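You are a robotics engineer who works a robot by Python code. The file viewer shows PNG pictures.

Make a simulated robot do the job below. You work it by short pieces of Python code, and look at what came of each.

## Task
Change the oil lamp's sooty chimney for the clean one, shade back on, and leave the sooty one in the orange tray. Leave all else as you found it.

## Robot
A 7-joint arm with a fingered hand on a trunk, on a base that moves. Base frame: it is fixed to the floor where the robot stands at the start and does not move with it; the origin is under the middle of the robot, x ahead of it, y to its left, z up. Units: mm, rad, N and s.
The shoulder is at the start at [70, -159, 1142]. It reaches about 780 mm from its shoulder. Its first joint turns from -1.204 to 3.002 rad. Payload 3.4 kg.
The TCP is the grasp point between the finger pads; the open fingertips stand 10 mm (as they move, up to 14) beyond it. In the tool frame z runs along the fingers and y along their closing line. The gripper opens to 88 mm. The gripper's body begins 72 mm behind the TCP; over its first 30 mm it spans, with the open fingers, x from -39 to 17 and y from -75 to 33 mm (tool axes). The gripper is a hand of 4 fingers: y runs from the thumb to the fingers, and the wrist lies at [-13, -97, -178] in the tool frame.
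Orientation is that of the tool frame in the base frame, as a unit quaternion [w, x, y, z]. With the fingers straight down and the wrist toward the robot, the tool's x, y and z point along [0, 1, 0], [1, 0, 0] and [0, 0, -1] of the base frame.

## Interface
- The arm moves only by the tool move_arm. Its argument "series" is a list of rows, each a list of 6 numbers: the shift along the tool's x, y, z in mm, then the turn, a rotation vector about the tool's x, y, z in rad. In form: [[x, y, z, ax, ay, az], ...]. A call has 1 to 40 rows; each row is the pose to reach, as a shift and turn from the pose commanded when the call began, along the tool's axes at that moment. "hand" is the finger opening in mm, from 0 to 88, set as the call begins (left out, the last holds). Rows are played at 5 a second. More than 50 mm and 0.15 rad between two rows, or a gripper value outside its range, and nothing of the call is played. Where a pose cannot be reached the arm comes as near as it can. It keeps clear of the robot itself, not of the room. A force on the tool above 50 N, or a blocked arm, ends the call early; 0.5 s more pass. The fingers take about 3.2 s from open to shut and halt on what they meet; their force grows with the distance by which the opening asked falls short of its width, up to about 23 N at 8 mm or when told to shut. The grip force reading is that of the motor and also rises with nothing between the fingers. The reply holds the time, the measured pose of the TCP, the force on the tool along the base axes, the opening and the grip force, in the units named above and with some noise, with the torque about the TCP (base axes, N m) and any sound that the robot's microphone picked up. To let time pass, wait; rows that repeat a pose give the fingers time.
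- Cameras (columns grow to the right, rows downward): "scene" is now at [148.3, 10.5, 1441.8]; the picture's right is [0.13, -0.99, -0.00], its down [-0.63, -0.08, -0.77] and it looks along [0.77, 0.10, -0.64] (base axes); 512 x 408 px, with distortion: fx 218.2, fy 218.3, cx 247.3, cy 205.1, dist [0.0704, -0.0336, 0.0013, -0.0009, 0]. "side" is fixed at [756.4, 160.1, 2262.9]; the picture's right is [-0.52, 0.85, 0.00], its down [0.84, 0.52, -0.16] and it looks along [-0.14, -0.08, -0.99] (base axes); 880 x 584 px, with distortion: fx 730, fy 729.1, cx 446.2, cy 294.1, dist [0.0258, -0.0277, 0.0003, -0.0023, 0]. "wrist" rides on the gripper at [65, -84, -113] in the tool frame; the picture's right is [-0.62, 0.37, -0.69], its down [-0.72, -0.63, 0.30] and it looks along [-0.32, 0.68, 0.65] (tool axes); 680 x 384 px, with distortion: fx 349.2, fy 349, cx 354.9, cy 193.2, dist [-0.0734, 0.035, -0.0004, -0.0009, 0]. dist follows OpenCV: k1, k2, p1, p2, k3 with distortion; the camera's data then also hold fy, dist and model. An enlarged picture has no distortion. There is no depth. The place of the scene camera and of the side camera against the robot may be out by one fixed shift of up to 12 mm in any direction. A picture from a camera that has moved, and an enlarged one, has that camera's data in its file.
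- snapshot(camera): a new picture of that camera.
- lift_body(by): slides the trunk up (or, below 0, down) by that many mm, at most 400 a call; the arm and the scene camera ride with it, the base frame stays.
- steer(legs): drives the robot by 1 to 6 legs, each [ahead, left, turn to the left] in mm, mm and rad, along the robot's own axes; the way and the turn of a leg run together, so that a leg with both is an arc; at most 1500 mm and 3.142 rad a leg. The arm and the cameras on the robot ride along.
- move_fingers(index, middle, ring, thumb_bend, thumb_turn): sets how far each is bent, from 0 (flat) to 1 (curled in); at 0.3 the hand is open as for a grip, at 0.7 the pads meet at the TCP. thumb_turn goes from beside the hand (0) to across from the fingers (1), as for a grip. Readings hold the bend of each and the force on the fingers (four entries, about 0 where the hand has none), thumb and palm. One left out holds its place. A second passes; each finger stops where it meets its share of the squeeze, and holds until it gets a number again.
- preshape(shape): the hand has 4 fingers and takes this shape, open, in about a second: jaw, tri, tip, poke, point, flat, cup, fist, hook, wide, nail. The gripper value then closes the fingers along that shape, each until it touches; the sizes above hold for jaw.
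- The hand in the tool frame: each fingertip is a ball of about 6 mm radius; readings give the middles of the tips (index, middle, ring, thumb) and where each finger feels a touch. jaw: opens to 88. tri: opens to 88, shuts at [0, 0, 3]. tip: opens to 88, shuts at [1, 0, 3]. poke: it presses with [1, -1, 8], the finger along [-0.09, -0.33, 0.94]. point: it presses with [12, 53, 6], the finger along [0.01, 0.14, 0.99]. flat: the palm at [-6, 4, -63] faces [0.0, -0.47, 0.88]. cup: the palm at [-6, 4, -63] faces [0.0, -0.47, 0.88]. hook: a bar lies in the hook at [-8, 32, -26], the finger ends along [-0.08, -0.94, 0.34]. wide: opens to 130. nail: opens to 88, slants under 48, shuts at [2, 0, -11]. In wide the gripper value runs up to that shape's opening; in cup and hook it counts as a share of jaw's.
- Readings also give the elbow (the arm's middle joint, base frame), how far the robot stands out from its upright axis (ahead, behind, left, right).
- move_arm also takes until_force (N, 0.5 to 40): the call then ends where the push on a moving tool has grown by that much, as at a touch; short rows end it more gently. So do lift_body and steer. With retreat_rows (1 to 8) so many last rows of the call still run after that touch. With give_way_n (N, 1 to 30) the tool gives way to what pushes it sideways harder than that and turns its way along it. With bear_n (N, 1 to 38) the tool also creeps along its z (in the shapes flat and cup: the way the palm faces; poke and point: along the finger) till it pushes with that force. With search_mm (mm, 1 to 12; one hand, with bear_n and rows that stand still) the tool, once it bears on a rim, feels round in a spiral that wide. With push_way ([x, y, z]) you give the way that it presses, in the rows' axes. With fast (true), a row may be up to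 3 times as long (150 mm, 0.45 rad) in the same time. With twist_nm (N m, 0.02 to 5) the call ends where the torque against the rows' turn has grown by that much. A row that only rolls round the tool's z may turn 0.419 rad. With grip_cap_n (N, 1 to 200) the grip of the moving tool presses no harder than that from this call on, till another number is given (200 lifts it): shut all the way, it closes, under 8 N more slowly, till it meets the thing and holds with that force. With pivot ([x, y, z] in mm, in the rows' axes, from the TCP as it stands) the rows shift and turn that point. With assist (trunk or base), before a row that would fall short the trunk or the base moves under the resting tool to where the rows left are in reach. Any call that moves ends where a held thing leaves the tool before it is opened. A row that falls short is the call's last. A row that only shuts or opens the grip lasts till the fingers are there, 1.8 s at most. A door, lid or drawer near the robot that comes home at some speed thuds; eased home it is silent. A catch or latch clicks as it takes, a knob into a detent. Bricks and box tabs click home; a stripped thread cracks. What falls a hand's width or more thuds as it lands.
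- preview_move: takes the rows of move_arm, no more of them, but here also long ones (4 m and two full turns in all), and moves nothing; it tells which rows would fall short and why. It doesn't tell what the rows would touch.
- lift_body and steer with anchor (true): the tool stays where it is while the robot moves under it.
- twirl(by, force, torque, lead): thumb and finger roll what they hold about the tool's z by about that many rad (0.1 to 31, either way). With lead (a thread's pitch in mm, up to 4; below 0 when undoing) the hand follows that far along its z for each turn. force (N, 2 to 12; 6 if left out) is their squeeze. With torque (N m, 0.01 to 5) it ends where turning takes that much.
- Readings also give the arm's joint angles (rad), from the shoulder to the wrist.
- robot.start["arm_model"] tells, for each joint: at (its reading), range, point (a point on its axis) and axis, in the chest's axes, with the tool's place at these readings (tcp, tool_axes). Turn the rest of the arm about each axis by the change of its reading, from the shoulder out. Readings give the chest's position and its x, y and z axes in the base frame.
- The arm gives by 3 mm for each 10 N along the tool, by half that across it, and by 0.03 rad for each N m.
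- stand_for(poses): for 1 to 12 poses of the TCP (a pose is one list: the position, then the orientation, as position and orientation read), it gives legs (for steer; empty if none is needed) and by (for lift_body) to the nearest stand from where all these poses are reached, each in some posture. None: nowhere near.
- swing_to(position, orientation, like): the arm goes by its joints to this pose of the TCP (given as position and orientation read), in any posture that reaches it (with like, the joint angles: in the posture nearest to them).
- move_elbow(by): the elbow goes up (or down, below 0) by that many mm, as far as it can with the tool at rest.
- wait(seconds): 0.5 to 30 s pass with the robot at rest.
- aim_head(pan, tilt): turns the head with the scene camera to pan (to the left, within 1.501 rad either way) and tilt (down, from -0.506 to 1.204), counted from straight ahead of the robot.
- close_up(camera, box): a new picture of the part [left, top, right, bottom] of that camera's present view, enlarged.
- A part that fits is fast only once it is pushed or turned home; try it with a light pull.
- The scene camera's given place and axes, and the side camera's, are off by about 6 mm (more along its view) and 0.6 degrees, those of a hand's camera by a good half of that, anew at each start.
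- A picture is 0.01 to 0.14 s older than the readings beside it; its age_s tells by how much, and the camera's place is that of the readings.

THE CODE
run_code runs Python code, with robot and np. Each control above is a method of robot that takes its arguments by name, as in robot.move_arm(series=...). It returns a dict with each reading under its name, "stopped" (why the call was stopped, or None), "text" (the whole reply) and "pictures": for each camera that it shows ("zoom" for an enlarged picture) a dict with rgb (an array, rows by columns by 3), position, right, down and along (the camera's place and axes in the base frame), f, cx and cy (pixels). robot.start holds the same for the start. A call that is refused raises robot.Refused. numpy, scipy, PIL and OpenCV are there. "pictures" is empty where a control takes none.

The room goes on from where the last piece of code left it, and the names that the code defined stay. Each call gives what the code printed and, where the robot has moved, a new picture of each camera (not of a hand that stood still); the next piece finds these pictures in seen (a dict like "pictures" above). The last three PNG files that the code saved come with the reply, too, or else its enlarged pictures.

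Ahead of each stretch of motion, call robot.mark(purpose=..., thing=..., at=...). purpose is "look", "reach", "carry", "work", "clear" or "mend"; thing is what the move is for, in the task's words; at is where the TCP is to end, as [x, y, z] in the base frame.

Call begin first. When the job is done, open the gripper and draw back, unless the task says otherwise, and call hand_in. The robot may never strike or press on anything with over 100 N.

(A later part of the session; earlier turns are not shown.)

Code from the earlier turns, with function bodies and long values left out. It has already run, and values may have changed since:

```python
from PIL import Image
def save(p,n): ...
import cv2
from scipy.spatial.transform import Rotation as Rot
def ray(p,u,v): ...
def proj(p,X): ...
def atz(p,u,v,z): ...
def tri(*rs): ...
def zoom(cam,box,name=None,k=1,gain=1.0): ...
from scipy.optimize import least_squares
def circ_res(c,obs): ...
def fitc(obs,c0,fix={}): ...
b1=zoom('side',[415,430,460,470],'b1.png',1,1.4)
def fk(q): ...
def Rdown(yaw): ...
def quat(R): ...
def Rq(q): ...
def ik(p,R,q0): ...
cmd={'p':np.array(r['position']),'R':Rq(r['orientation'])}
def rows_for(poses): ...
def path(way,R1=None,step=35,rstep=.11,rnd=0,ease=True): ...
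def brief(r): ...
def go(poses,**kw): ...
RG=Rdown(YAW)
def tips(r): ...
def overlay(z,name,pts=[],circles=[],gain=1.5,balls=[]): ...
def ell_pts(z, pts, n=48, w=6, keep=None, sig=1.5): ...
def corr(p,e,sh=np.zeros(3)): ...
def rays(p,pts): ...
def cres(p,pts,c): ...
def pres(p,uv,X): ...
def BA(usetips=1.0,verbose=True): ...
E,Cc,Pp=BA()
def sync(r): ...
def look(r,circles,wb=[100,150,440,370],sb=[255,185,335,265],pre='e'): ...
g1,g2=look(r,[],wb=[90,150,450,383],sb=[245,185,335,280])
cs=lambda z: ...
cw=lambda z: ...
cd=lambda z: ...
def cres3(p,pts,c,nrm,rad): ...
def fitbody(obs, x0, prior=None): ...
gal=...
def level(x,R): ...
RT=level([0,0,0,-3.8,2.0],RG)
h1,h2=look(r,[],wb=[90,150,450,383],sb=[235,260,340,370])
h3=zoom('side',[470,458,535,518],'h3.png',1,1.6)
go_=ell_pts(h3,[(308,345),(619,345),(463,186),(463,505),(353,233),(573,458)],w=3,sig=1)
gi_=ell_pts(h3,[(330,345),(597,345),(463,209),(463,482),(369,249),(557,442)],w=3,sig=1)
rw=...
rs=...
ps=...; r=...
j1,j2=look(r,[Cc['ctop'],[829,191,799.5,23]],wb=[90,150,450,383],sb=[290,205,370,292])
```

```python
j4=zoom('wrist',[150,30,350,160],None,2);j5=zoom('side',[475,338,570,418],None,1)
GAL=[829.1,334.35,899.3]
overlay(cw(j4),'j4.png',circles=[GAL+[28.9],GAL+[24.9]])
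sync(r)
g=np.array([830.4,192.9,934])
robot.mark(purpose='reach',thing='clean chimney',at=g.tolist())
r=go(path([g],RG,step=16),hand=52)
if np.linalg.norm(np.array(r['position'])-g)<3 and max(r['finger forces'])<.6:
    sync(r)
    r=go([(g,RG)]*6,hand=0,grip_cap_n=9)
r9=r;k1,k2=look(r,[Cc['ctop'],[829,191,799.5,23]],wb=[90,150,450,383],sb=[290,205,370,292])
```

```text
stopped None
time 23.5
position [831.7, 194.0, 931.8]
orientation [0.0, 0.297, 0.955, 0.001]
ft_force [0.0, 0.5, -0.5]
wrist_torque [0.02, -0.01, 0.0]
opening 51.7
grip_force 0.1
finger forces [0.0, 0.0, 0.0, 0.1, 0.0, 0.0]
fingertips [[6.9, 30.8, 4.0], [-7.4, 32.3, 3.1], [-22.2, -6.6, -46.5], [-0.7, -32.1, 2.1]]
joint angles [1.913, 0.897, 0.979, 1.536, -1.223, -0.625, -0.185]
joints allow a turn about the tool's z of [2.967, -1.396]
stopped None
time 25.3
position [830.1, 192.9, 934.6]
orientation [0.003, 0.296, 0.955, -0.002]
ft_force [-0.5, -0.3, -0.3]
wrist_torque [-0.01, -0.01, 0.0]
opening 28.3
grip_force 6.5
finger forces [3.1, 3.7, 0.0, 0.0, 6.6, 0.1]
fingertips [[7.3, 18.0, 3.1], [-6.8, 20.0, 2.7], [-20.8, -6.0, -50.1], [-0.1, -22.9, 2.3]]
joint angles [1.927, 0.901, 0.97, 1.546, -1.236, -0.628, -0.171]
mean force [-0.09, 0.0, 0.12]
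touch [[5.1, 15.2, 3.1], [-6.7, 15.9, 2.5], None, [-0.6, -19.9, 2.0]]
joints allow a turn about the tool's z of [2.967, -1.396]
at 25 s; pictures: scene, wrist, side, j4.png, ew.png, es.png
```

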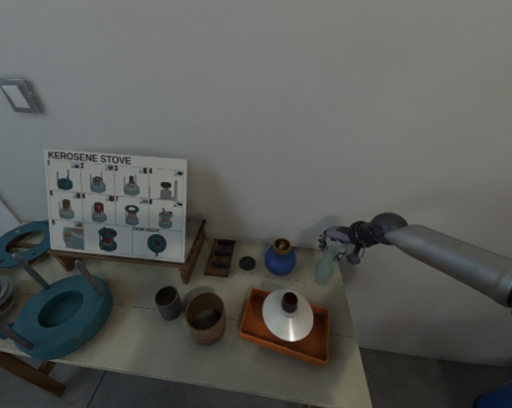

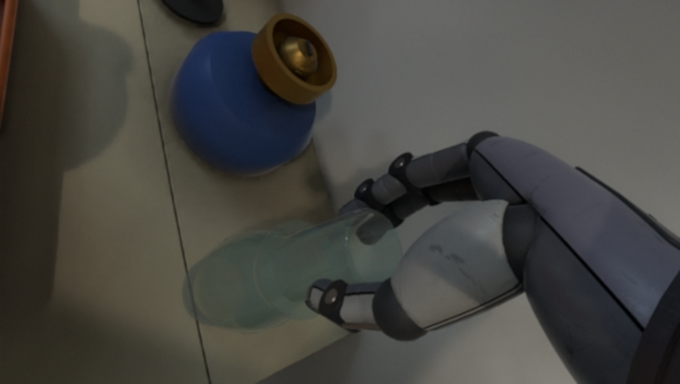

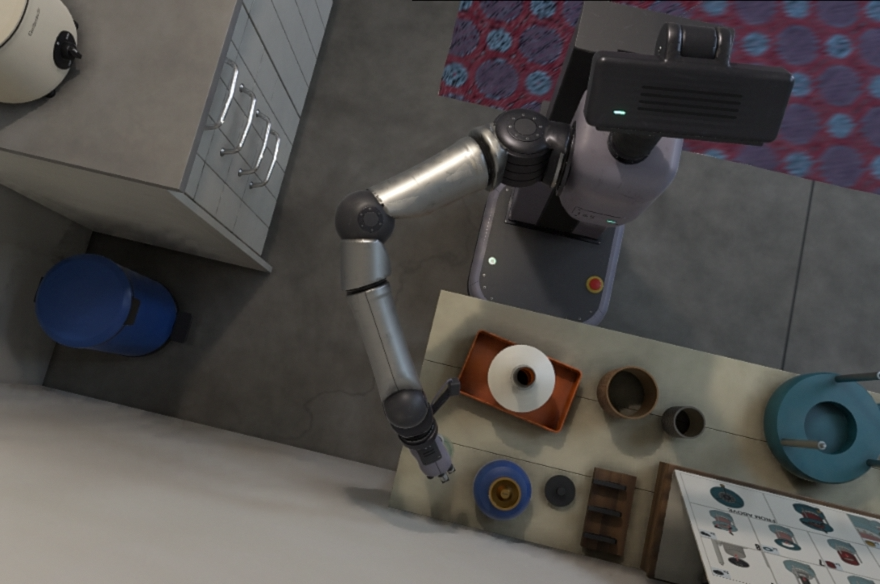

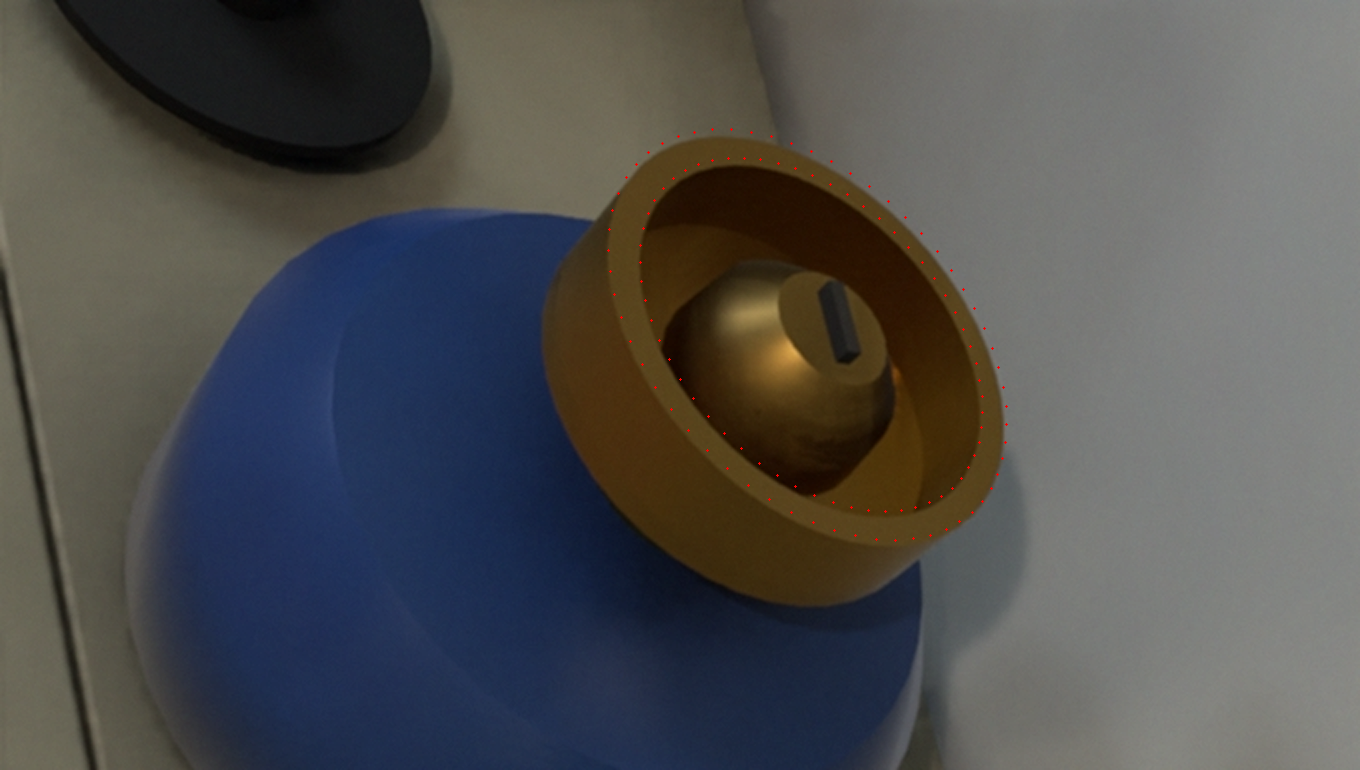

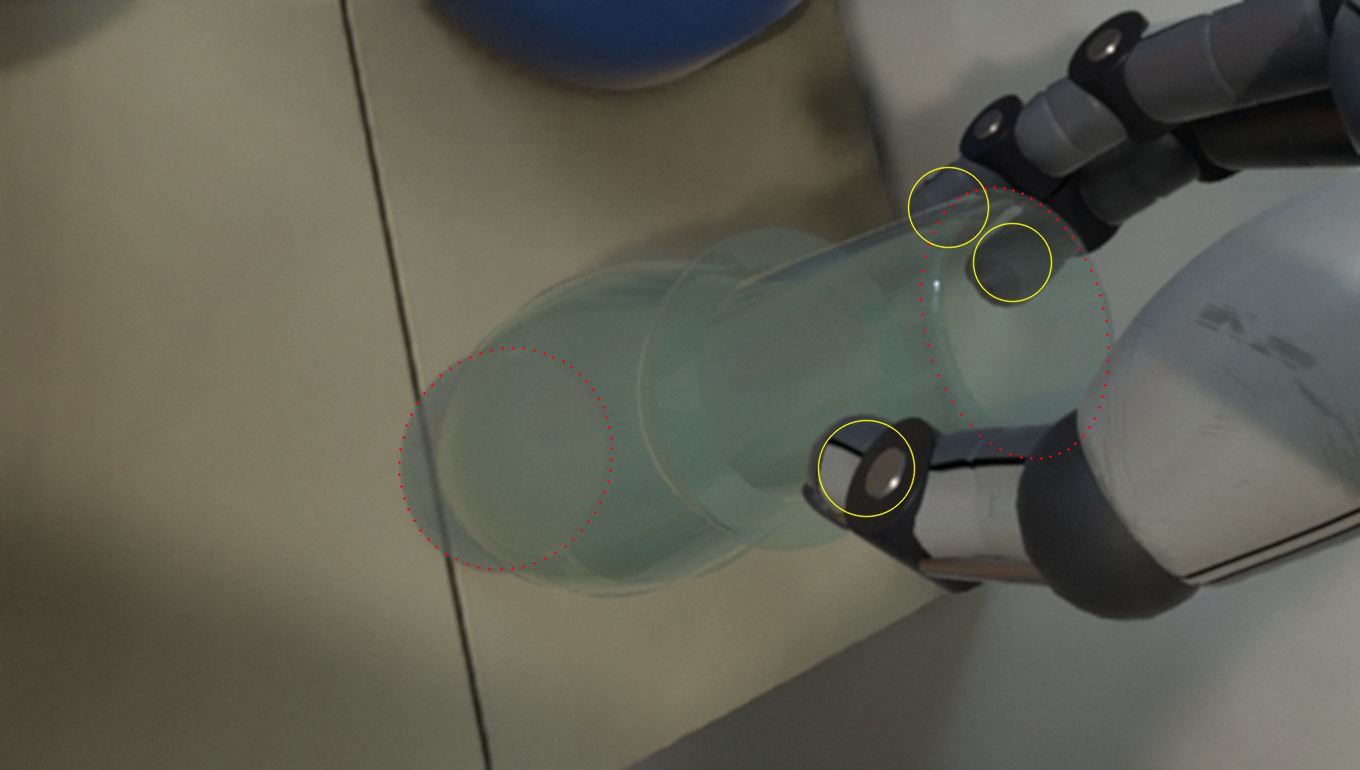

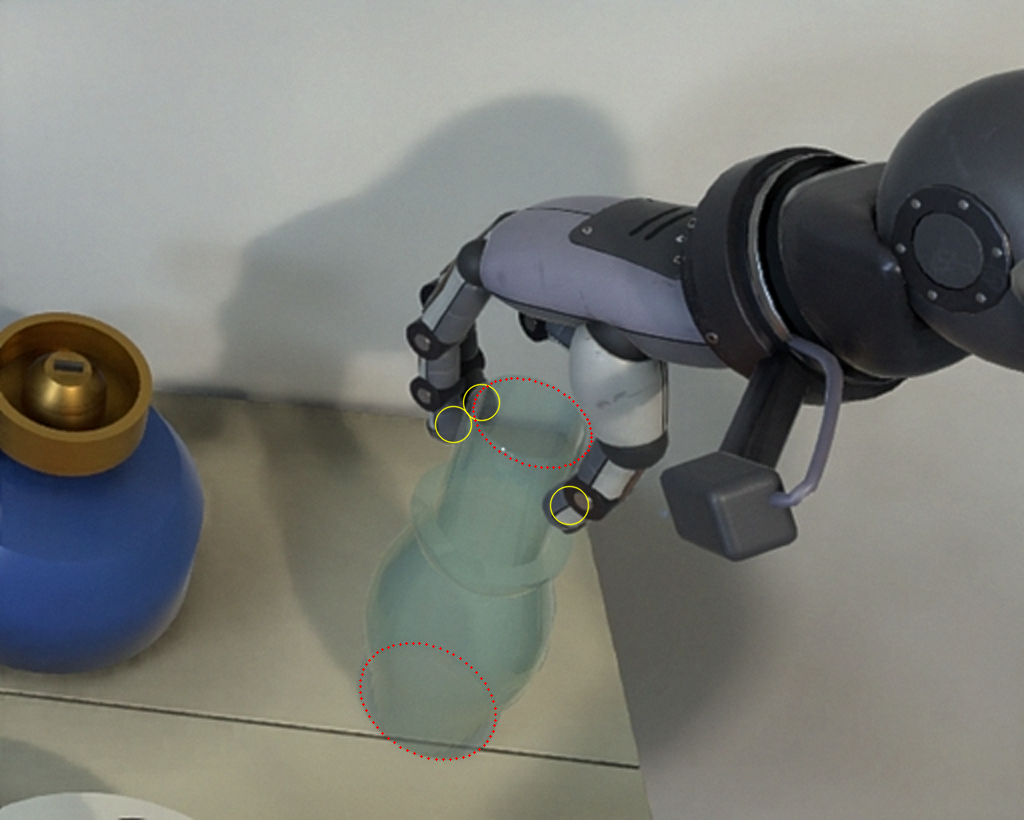

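```python
robot.mark(purpose='carry',thing='clean chimney',at=[830.3,336,1019])
r=go(path([[830.4,192.9,1076],[830.3,336,1076],[830.3,336,1053]],RG,step=26,rnd=45))
r10=r
off=np.array([829,191,0])-np.array(r9['position'])
c=np.array(r['position'])+off
l1,l2=look(r,[list(c+[0,0,949.4])+[17.3],list(c+[0,0,799.5])+[23],GAL+[28.9]],wb=[120,180,420,360],sb=[255,190,325,268])
```

```text
stopped None
time 28.8
position [831.2, 337.4, 1052.1]
orientation [0.002, 0.298, 0.955, -0.003]
ft_force [-0.6, 0.1, -1.1]
wrist_torque [-0.01, 0.03, -0.01]
opening 26.9
grip_force 9.1
finger forces [4.7, 4.4, 0.1, 0.0, 8.6, 0.0]
fingertips [[7.0, 18.1, 4.2], [-7.0, 19.2, 2.9], [-21.1, -4.3, -54.7], [1.9, -22.6, 2.7]]
joint angles [2.04, 0.478, 1.082, 1.264, -1.11, -0.824, 0.01]
touch [[5.2, 15.5, 3.6], [-6.4, 15.1, 3.6], None, [1.0, -19.5, 2.9]]
joints allow a turn about the tool's z of [1.92, -0.873]
at 29 s; pictures: scene, wrist, side, ew.png, es.png
```

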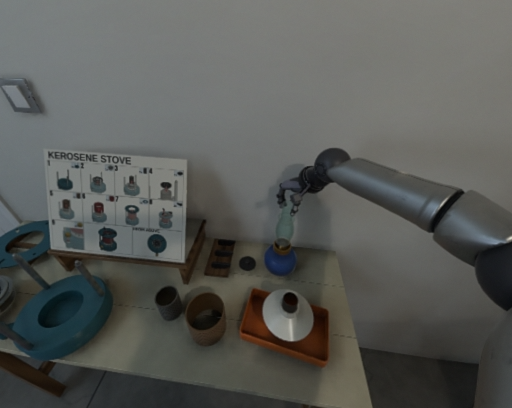

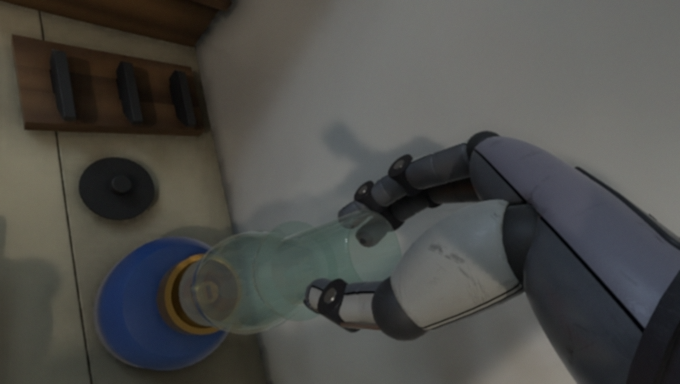

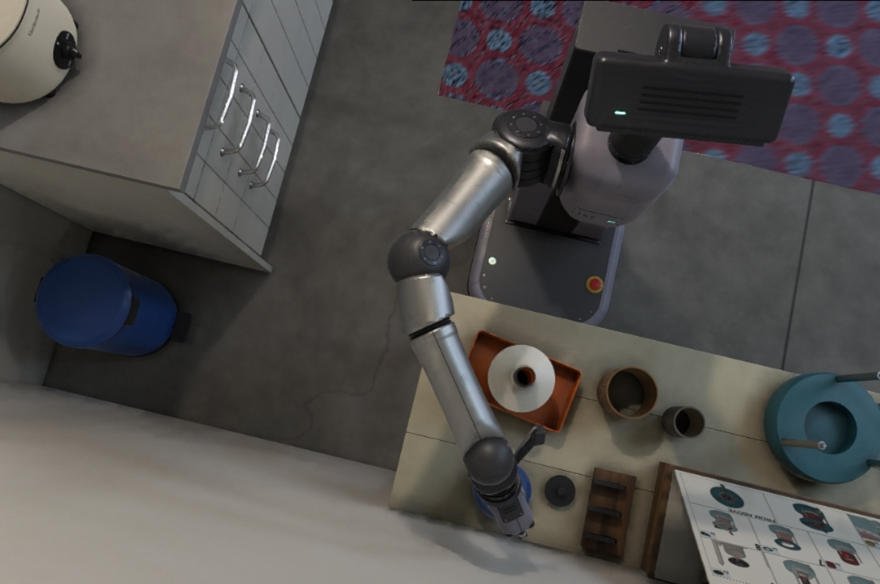

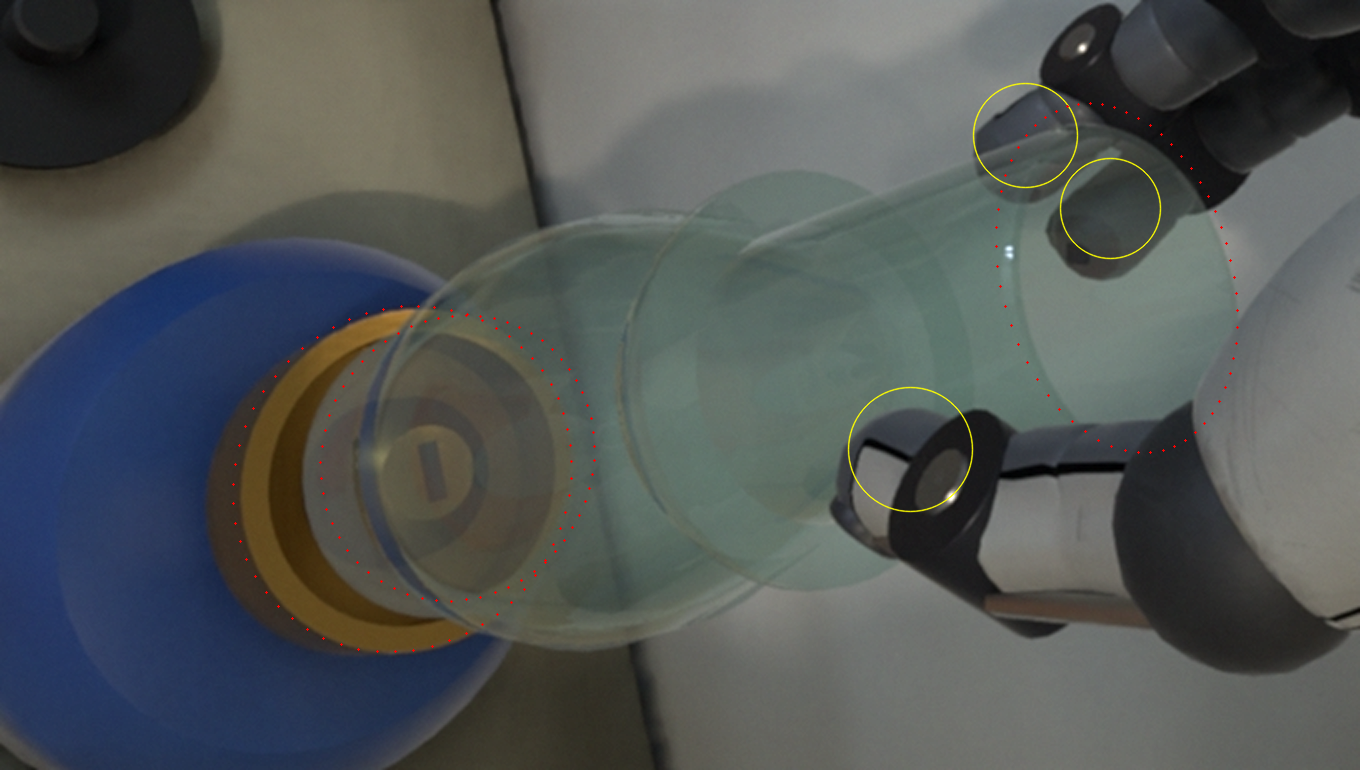

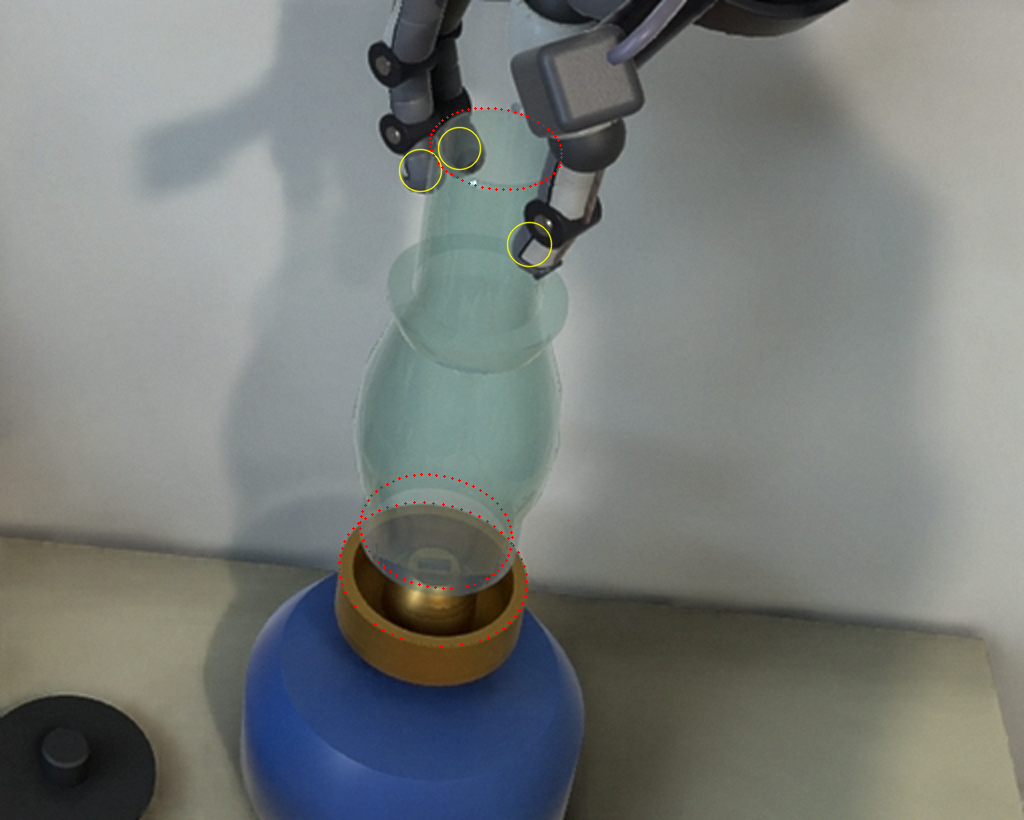

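```python
def edge_circle(z,c,keep=None,w=6,n=72,sig=1.5,chan=None):
    t=np.linspace(0,2*np.pi,n,endpoint=False)
    U=proj(z,np.stack([c[0]+c[3]*np.cos(t),c[1]+c[3]*np.sin(t),np.full_like(t,c[2])],1))
    return ell_pts(z,U,n=n,w=w,keep=keep,sig=sig)
def fit2(obs,c0,free=(0,1)):
    c0=np.array(c0,float);free=list(free)
    def f(x):
        c=c0.copy();c[free]=x;return np.concatenate([cres(p,pts,c) for p,pts in obs])
    o=least_squares(f,c0[free],loss='soft_l1',f_scale=.2);c=c0.copy();c[free]=o.x
    return c.round(2),round(float(np.median(np.abs(o.fun))),2)
def show(z,name,sets,gain=1.7,crop=None):
    im=np.ascontiguousarray(np.clip(z['rgb']*gain,0,255).astype(np.uint8))
    for pts,col in zip(sets,[(255,0,0),(0,255,0),(255,0,255),(0,0,255)]):
        for u in pts: cv2.circle(im,(int(round(u[0])),int(round(u[1]))),1,col,-1)
    if crop: im=cv2.resize(im[crop[1]:crop[3],crop[0]:crop[2]],None,fx=2,fy=2)
    Image.fromarray(im).save(name)
W=cw(l1);Sx=cs(l2)
gw=ell_pts(W,[(241,495),(400,310),(390,654),(290,365),(280,600),(573,470),(460,640)],keep=lambda x,y:x<400 or (y>635),w=4,n=72)
fw=ell_pts(W,[(303,480),(322,395),(360,351),(330,560),(375,601),(425,618),(578,460)],keep=lambda x,y:x<360 or (y>590 and x<430),w=4,n=72)
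gs=edge_circle(Sx,GAL+[28.9],keep=lambda x,y:y>560,w=4)
fs=ell_pts(Sx,[(365,535),(378,565),(410,588),(450,596),(490,586),(514,560),(440,485)],keep=lambda x,y:y>555,w=4,n=72)
show(W,'mw.png',[gw,fw],crop=[180,280,640,690]);show(Sx,'ms.png',[gs,fs],crop=[300,440,580,700])
Gw=fit2([(W,gw)],GAL+[28.9]);Gs=fit2([(Sx,gs)],GAL+[28.9]);print(Gw,Gs)
for zf in (914,916,918):
  for rad in (22.7,23.2):
    Fw=fit2([(W,fw)],[829,334,zf,rad]);Fs=fit2([(Sx,fs)],[829,334,zf,rad]);print(zf,rad,(Fw[0]-Gw[0])[:2],Fw[1],(Fs[0]-Gs[0])[:2],Fs[1])
flw=ell_pts(W,[(618,400),(795,170),(810,590),(690,213),(880,192),(690,535),(885,575),(975,380)],keep=lambda x,y:(y<205 and x<880) or (y>575 and x<880),w=5,n=72)+[(618,400),(630,310),(640,480)]
fls=ell_pts(Sx,[(387,285),(568,305),(400,256),(555,272),(490,372),(470,234),(425,352)],keep=lambda x,y:(x<410 and y<305) or (x>555 and y<325),w=4,n=72)+[(490,371),(470,234)]
print('flange',fit2([(W,flw),(Sx,fls)],[829,334,1012,28],(0,1,2,3)))
print('top',fit2([(W,[(1090,123),(1170,157),(1215,225),(1237,310),(1012,290),(1045,385)]),(Sx,[(430,148),(500,189),(560,160),(490,110)])],[829,335,1066,17.3],(0,1,2)))
```

```text
(array([830.27, 334.12, 899.3 ,  28.9 ]), 0.03) (array([828.53, 333.99, 899.3 ,  28.9 ]), 0.04)
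914 22.7 [-2.06 -0.47] 0.24 [0.97 0.09] 0.24
914 23.2 [-1.53 -0.25] 0.17 [1.53 0.36] 0.14
916 22.7 [-2.7  -0.64] 0.21 [-0.73 -0.24] 0.22
916 23.2 [-2.17 -0.42] 0.14 [-0.16  0.03] 0.12
918 22.7 [-3.33 -0.82] 0.19 [-2.42 -0.57] 0.2
918 23.2 [-2.8 -0.6] 0.11 [-1.85 -0.3 ] 0.12
flange (array([ 831.24,  334.26, 1013.8 ,   25.49]), 0.24)
top (array([ 837.53,  336.96, 1060.65,   17.3 ]), 0.17)
at 29 s; pictures: mw.png, ms.png
```

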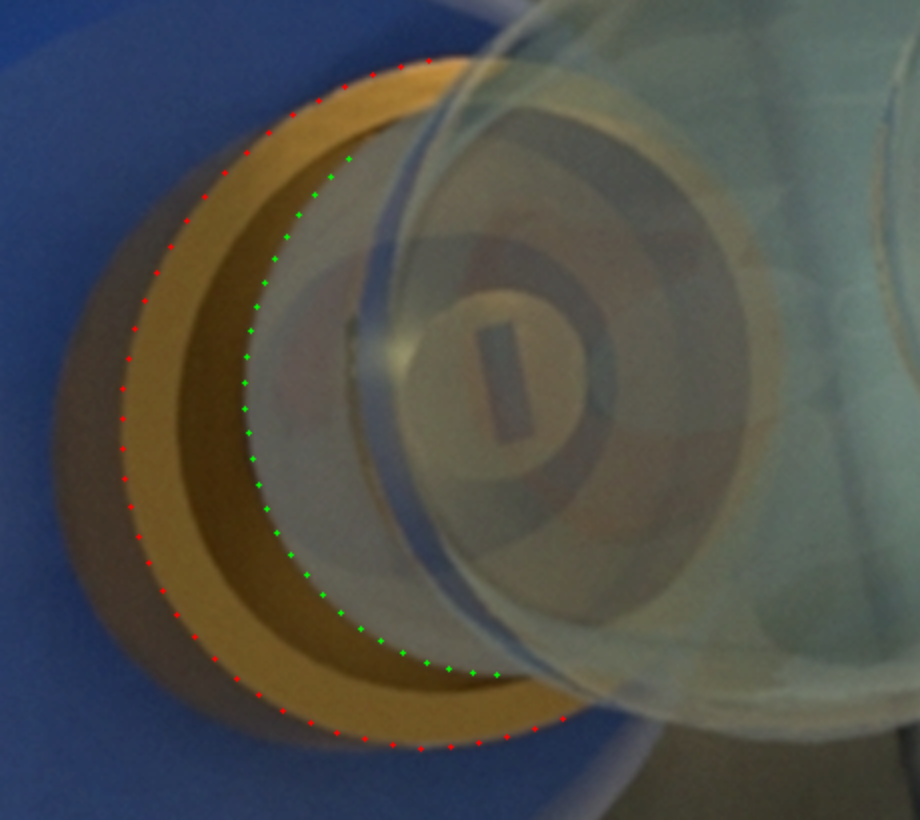

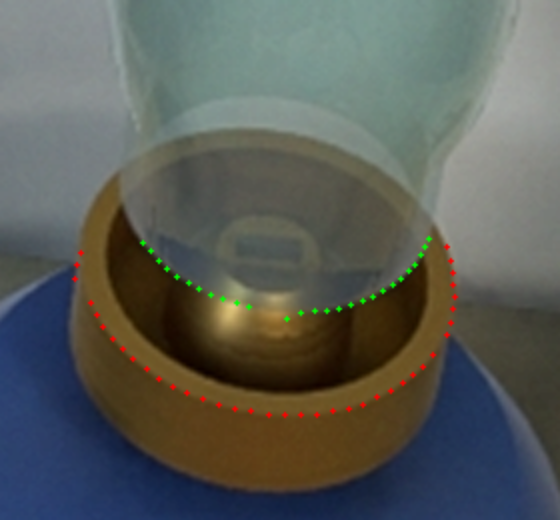

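```python
m1=zoom('wrist',[120,180,420,360],None,2);m2=zoom('scene',[255,190,325,268],None,2)
print(m1['position'],l1['position'],m1['along'],l1['along'],m2['position'],l2['position'])
print(cv2.phaseCorrelate(l1['rgb'][250:750,0:280,0].astype(float),m1['rgb'][250:750,0:280,0].astype(float)))
# flange model from the pictures where it stood on the table
fl=fit2([(cw(j1),[(529,440),(655,291),(665,571),(548,515),(720,555),(705,301)]),(cs(j2),[(413,503),(575,543),(425,476),(510,597),(560,577)]),(cd(b1),[(220,290),(676,290),(448,58),(448,523)][3:])],[829,191,897,26],(2,3));print(fl)
def stretch(z,name,crop):
    im=z['rgb'][crop[1]:crop[3],crop[0]:crop[2]].astype(float)
    Image.fromarray(np.clip((im-40)*3.2,0,255).astype(np.uint8)).save(name)
stretch(m1,'mw.png',[0,0,1360,770]);stretch(m2,'ms.png',[0,0,1024,820])
```

```text
[ 728.7  304.1 1164.5] [ 728.7  304.1 1164.5] [ 0.6573  0.3761 -0.6532] [ 0.6573  0.3761 -0.6532] [ 362.1  236.8 1442.2] [ 362.1  236.8 1442.2]
((-0.009282126669774016, -0.012016629068881457), 0.8003680270548592)
(array([829.  , 191.  , 898.62,  25.3 ]), 0.25)
at 29 s; pictures: mw.png, ms.png
```

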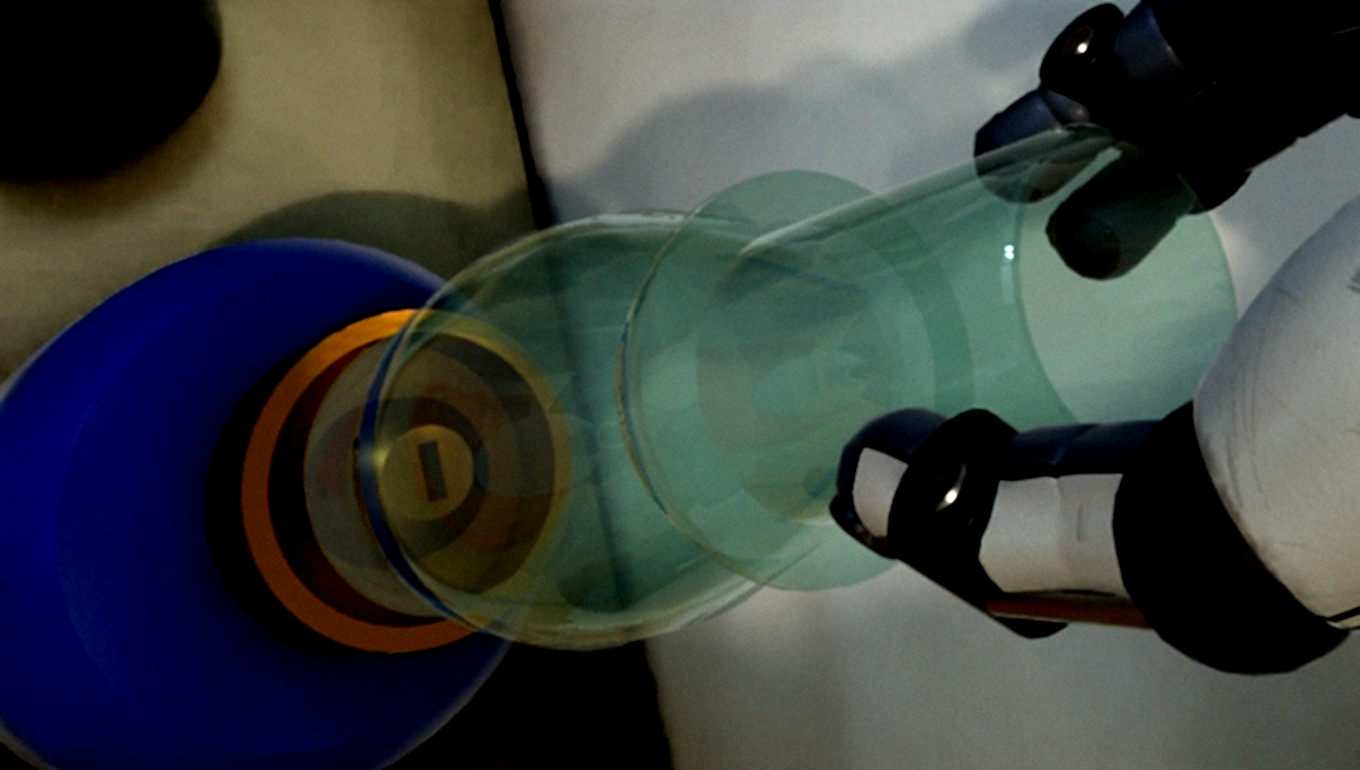

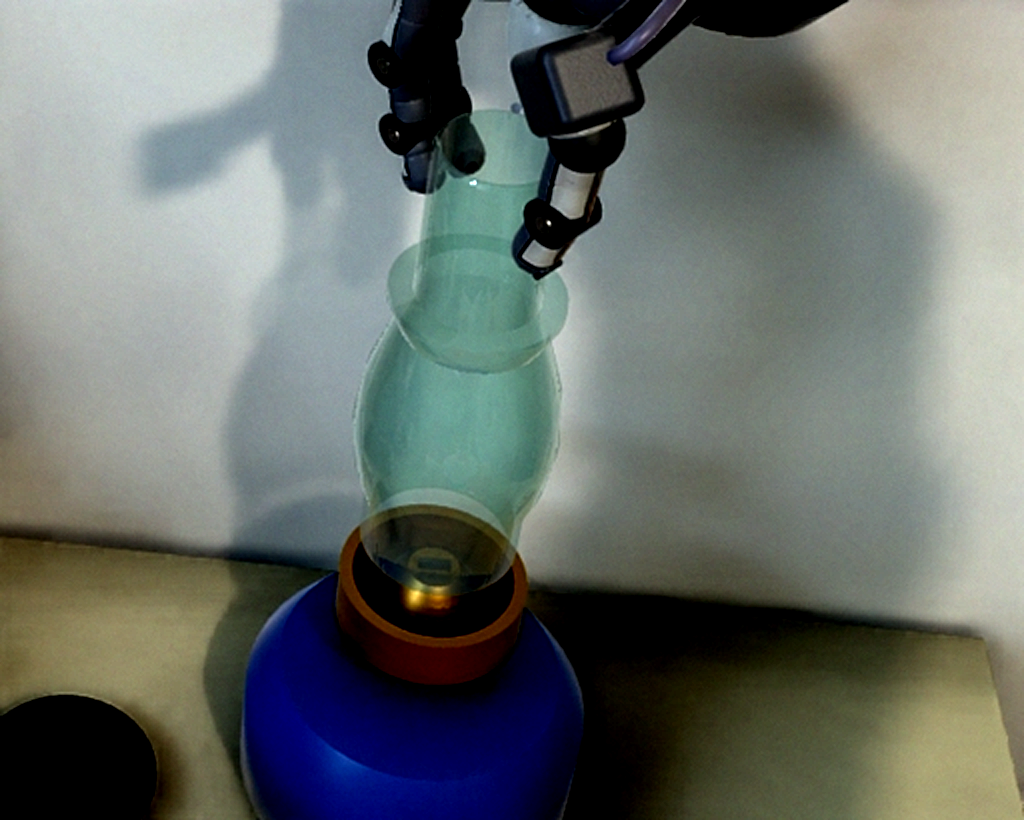

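```python
def shifted(z,G):
    q=dict(z);q['position']=z['position']+np.r_[np.array(GAL[:2])-G[0][:2],0];return q
W2=shifted(W,Gw);S2=shifted(Sx,Gs)
tw=[(1090,123),(1170,157),(1215,225),(1237,310)];ts=[(433,148),(490,110),(455,117)]
for rad in (23.0,23.4):
    x=fitbody([(W2,tw,0,17.3),(S2,ts,0,17.3),(W2,flw,50.8,25.4),(S2,fls,50.8,25.4),(W2,fw,150,rad),(S2,fs,150,rad)],[831,335,1066])
    n=np.array([x[3]/100,x[4]/100,1]);n/=np.linalg.norm(n);print('foot',x[:3]-150*n)
print('check on the table')
x0=fitbody([(cw(k1),[(995,187),(1060,217),(1100,285),(1112,345)],0,17.3),(cw(k1),[(636,400),(772,227),(790,550),(700,256),(830,243),(700,516)],50.8,25.4),(cs(k2),[(411,502),(572,543),(425,474),(508,595)],50.8,25.4),(cw(k1),[(399,465),(420,535),(470,566),(418,400)],150,23.2),(cs(k2),[(359,688),(380,733),(440,760),(480,750)],150,23.2)],[829,191,949])
```

```text
fit [ 827.8  333.6 1068.2    1.1   -0.1] rms 0.38 sd [0.4 0.1 0.3 0.2 0.1]
foot [826.19429053 333.76406874 918.25406064]
fit [ 827.6  333.5 1068.3    0.6   -0.3] rms 0.38 sd [0.4 0.1 0.3 0.2 0.1]
foot [826.66240901 333.98168424 918.28924124]
check on the table
fit [830.  191.5 948.7   0.6   0.3] rms 0.52 sd [0.4 0.2 0.3 0.2 0.2]
at 29 s; pictures: none, as the robot has not moved
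```

```python
RI=level([0,0,0,1.2,0],RG)
robot.mark(purpose='carry',thing='clean chimney',at=[831.7,337.3,1019])
r=go(path([[831.7,337.3,1038.5]],RI,step=4))
r11=r
n1,n2=look(r,[GAL+[28.9]],wb=[120,180,420,360],sb=[255,190,325,268])
stretch(n1,'mw.png',[0,0,1360,770]);stretch(n2,'ms.png',[0,0,1024,820])
```

```text
stopped None
time 30.2
position [832.2, 336.4, 1037.7]
orientation [0.005, 0.296, 0.955, 0.002]
ft_force [0.0, 0.8, -0.4]
wrist_torque [0.0, 0.02, 0.02]
opening 26.9
grip_force 8.6
finger forces [4.5, 5.1, 0.0, 0.0, 9.4, 0.1]
fingertips [[7.0, 18.1, 4.2], [-7.0, 19.2, 2.9], [-21.1, -4.3, -54.7], [-0.8, -23.0, 2.9]]
joint angles [2.023, 0.478, 1.065, 1.279, -1.126, -0.782, 0.019]
touch [[4.8, 15.1, 4.2], [-6.6, 14.5, 2.3], None, [0.3, -18.2, 2.9]]
joints allow a turn about the tool's z of [1.92, -0.873]
at 30 s; pictures: scene, wrist, side, es.png, mw.png, ms.png
```

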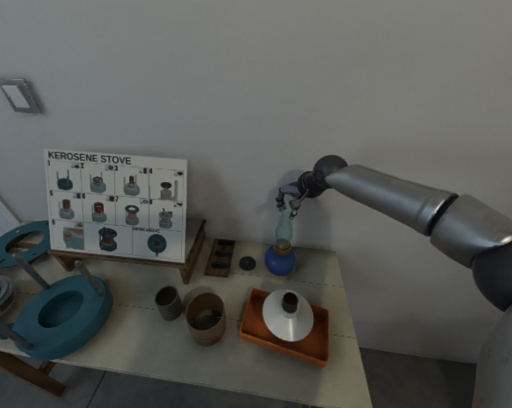

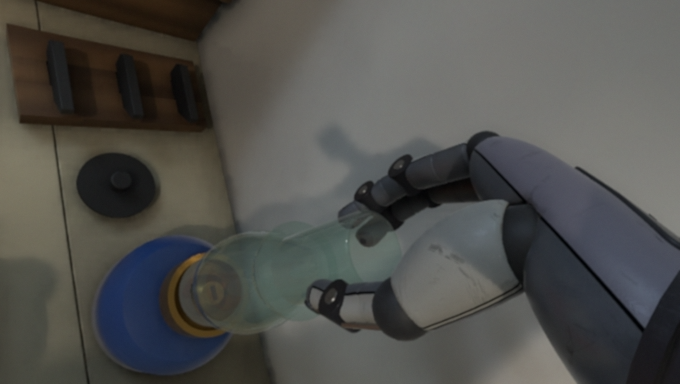

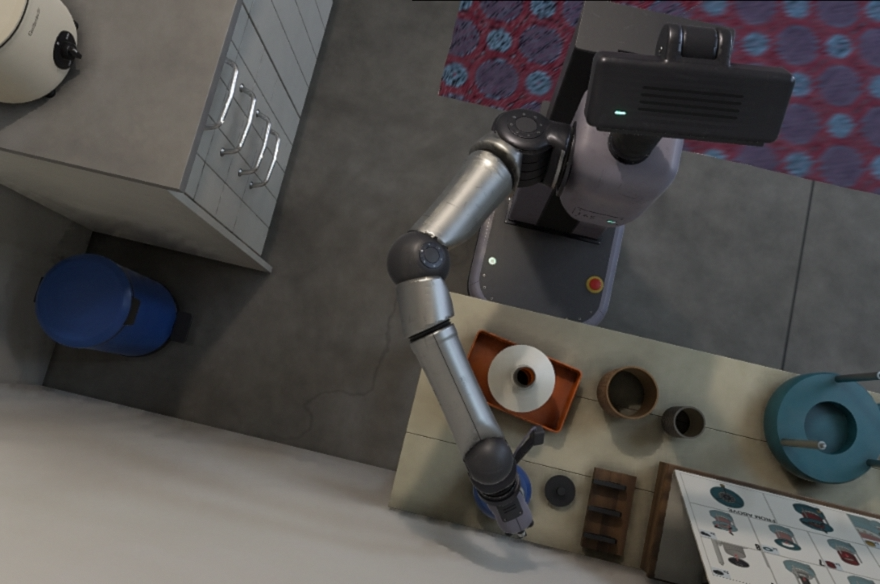

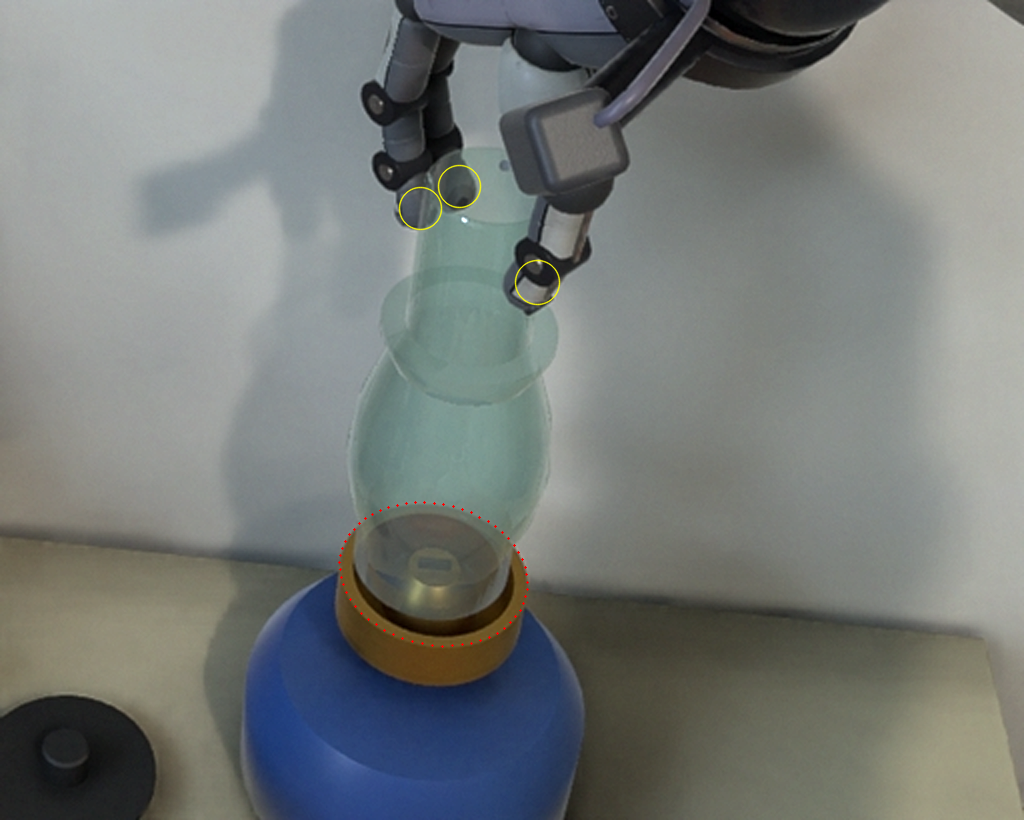

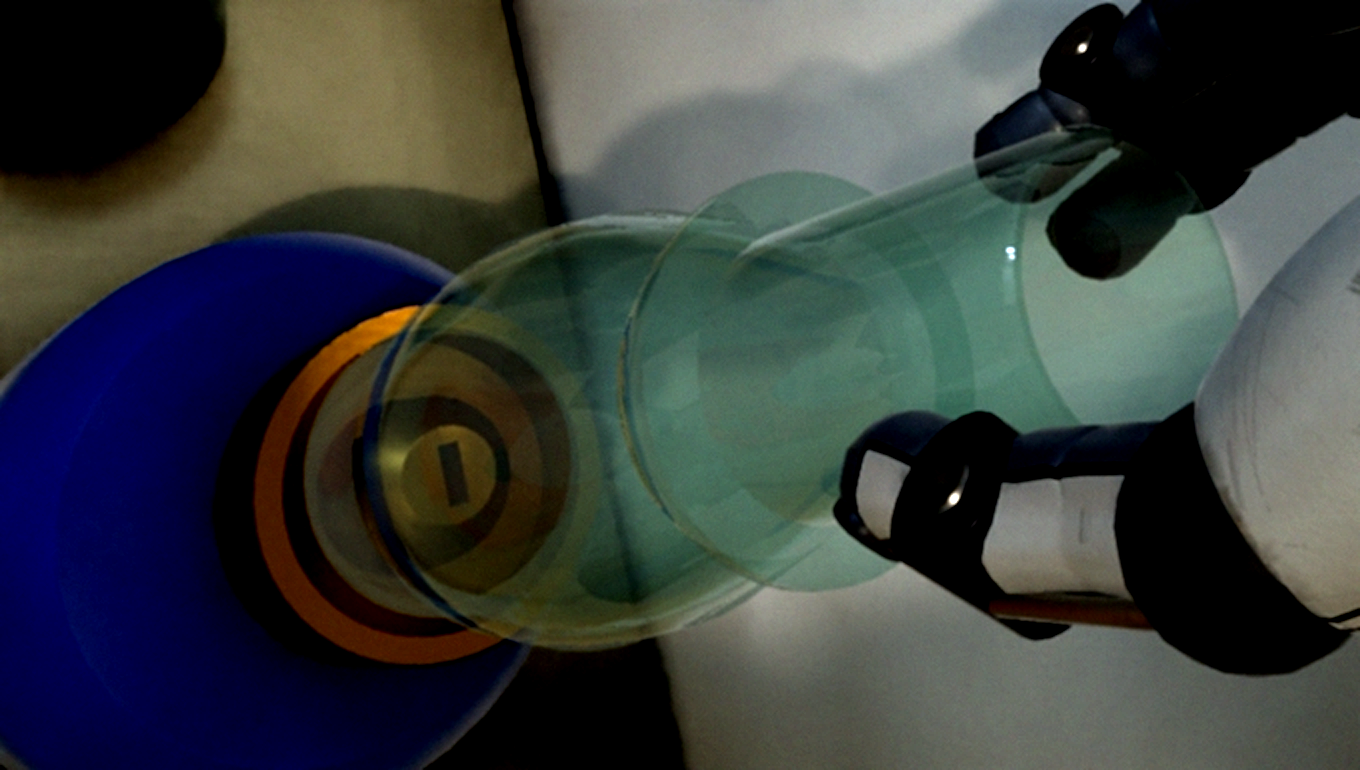

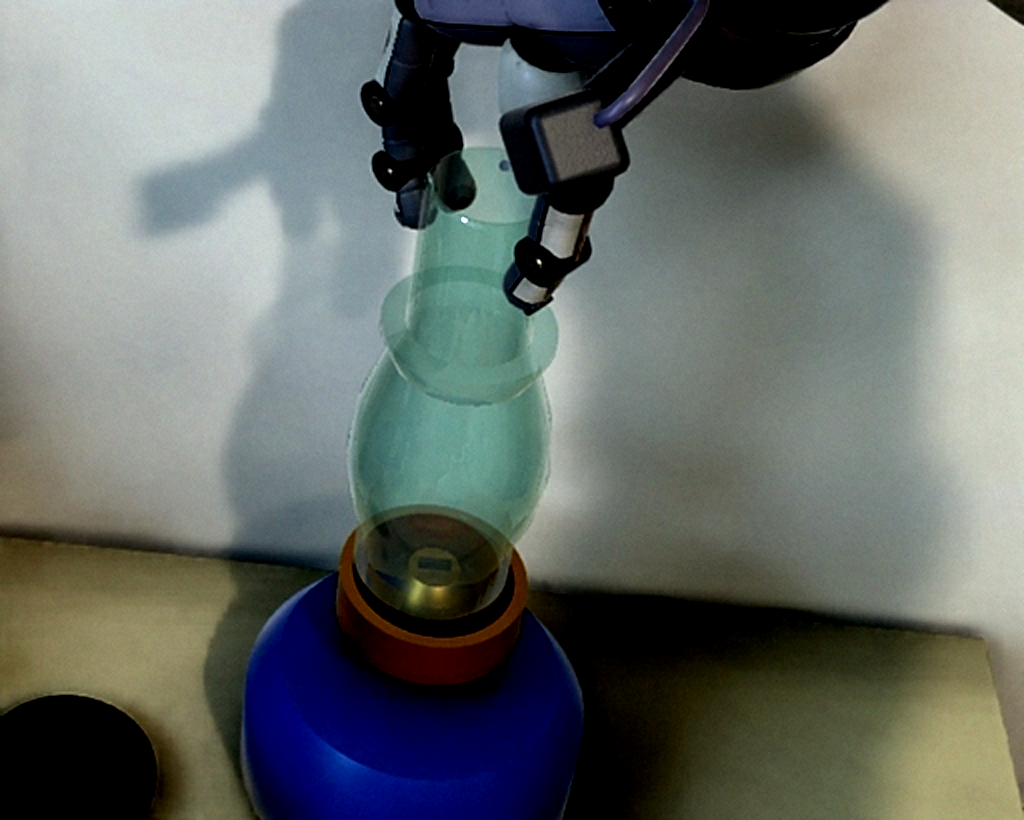

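```python
W=cw(n1);Sx=cs(n2)
gw=ell_pts(W,[(254,495),(415,305),(420,664),(305,368),(295,605),(600,470),(495,645)],keep=lambda x,y:x<410 or (y>645),w=4,n=72)
fw=ell_pts(W,[(303,480),(322,395),(360,351),(330,560),(375,601),(425,618),(578,460)],keep=lambda x,y:x<360 or (y>590 and x<430),w=4,n=72)
gs=edge_circle(Sx,GAL+[28.9],keep=lambda x,y:y>560,w=4)
fs=ell_pts(Sx,[(357,560),(370,590),(402,613),(442,621),(480,611),(505,585),(432,510)],keep=lambda x,y:y>585,w=4,n=72)
show(W,'mw.png',[gw,fw],crop=[180,280,640,690]);show(Sx,'ms.png',[gs,fs],crop=[300,440,580,700])
Gw=fit2([(W,gw)],GAL+[28.9]);Gs=fit2([(Sx,gs)],GAL+[28.9]);print(Gw,Gs)
for zf in (902,903.5,905):
  for rad in (23.,23.4):
    Fw=fit2([(W,fw)],[829,334,zf,rad]);Fs=fit2([(Sx,fs)],[829,334,zf,rad]);print(zf,rad,(Fw[0]-Gw[0])[:2],Fw[1],(Fs[0]-Gs[0])[:2],Fs[1])
```

```text
(array([829.19, 334.41, 899.3 ,  28.9 ]), 0.04) (array([828.46, 334.13, 899.3 ,  28.9 ]), 0.04)
902 23.0 [-0.24  1.35] 0.14 [1.65 1.49] 0.11
902 23.4 [0.18 1.54] 0.08 [2.08 1.69] 0.05
903.5 23.0 [-0.73  1.22] 0.12 [0.4  1.24] 0.1
903.5 23.4 [-0.31  1.42] 0.07 [0.83 1.45] 0.04
905 23.0 [-1.22  1.09] 0.1 [-0.85  0.99] 0.09
905 23.4 [-0.8   1.29] 0.05 [-0.41  1.2 ] 0.04
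at 30 s; pictures: mw.png, ms.png
```

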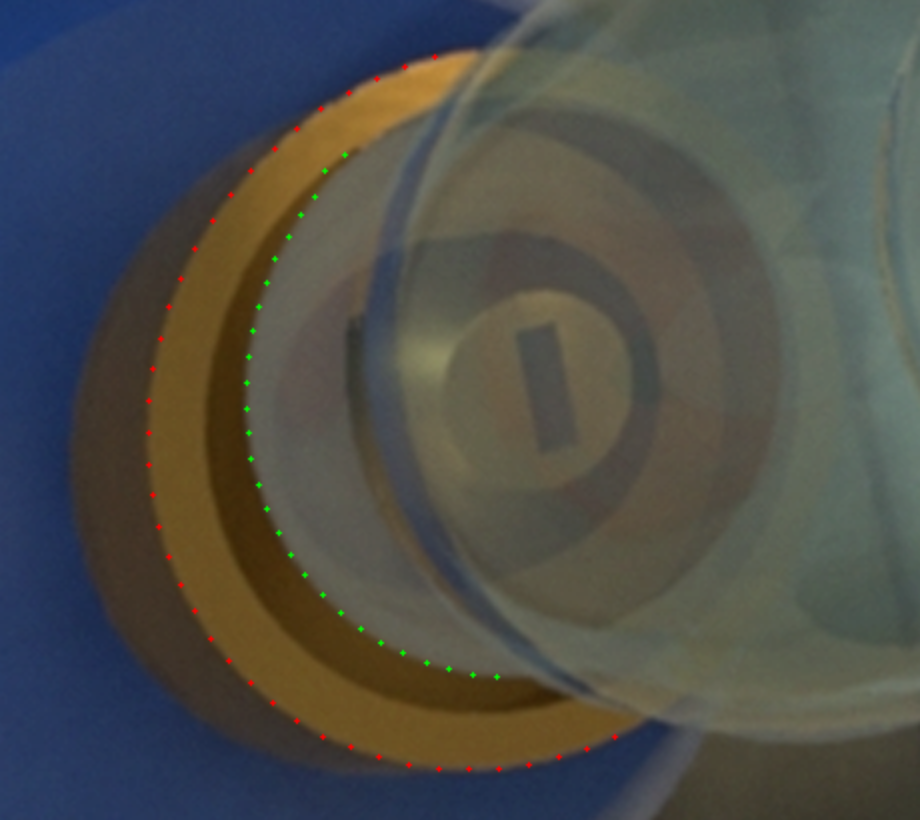

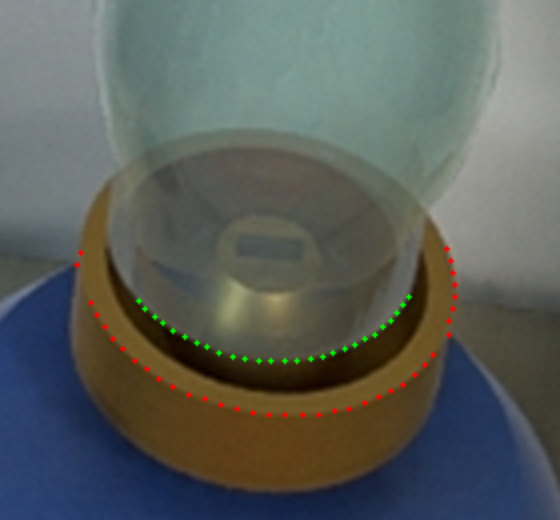

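```python
p=cmd['p']+[.5,-1.2,0]
robot.mark(purpose='carry',thing='clean chimney',at=[float(p[0]),float(p[1]),1017])
ps=[(np.r_[p[:2],z],RI) for z in np.r_[1037.5,np.arange(1036,1011,-2)]]
r=go(ps,until_force=3)
r12=r
o1,o2=look(r,[GAL+[28.9],[829.3,334.2,1034.3,17.3]],wb=[120,180,420,360],sb=[255,190,325,268])
```

```text
stopped stopped in row 6: the force on the tool changed by as much as was asked; the commanded pose now lies on the row's line, as far along as the tool got
time 32.0
position [832.7, 337.4, 1033.0]
orientation [0.005, 0.296, 0.955, 0.001]
ft_force [-0.9, -1.1, 1.1]
wrist_torque [0.03, 0.0, -0.01]
opening 27.4
grip_force 9.4
finger forces [4.2, 4.3, 0.0, 0.1, 8.9, 0.0]
fingertips [[7.0, 16.5, 3.1], [-7.0, 19.2, 2.9], [-21.1, -4.3, -54.7], [-0.8, -23.0, 2.9]]
joint angles [2.016, 0.476, 1.058, 1.274, -1.122, -0.773, 0.012]
touch [[5.1, 14.2, 3.0], [-6.7, 14.6, 3.4], None, [-0.3, -18.7, 3.4]]
joints allow a turn about the tool's z of [2.094, -0.873]
stopped in row 6 the force on the tool changed by as much as was asked; the commanded pose now lies on the row's line, as far along as the tool got
at 32 s; pictures: scene, wrist, side, ew.png, es.png
```

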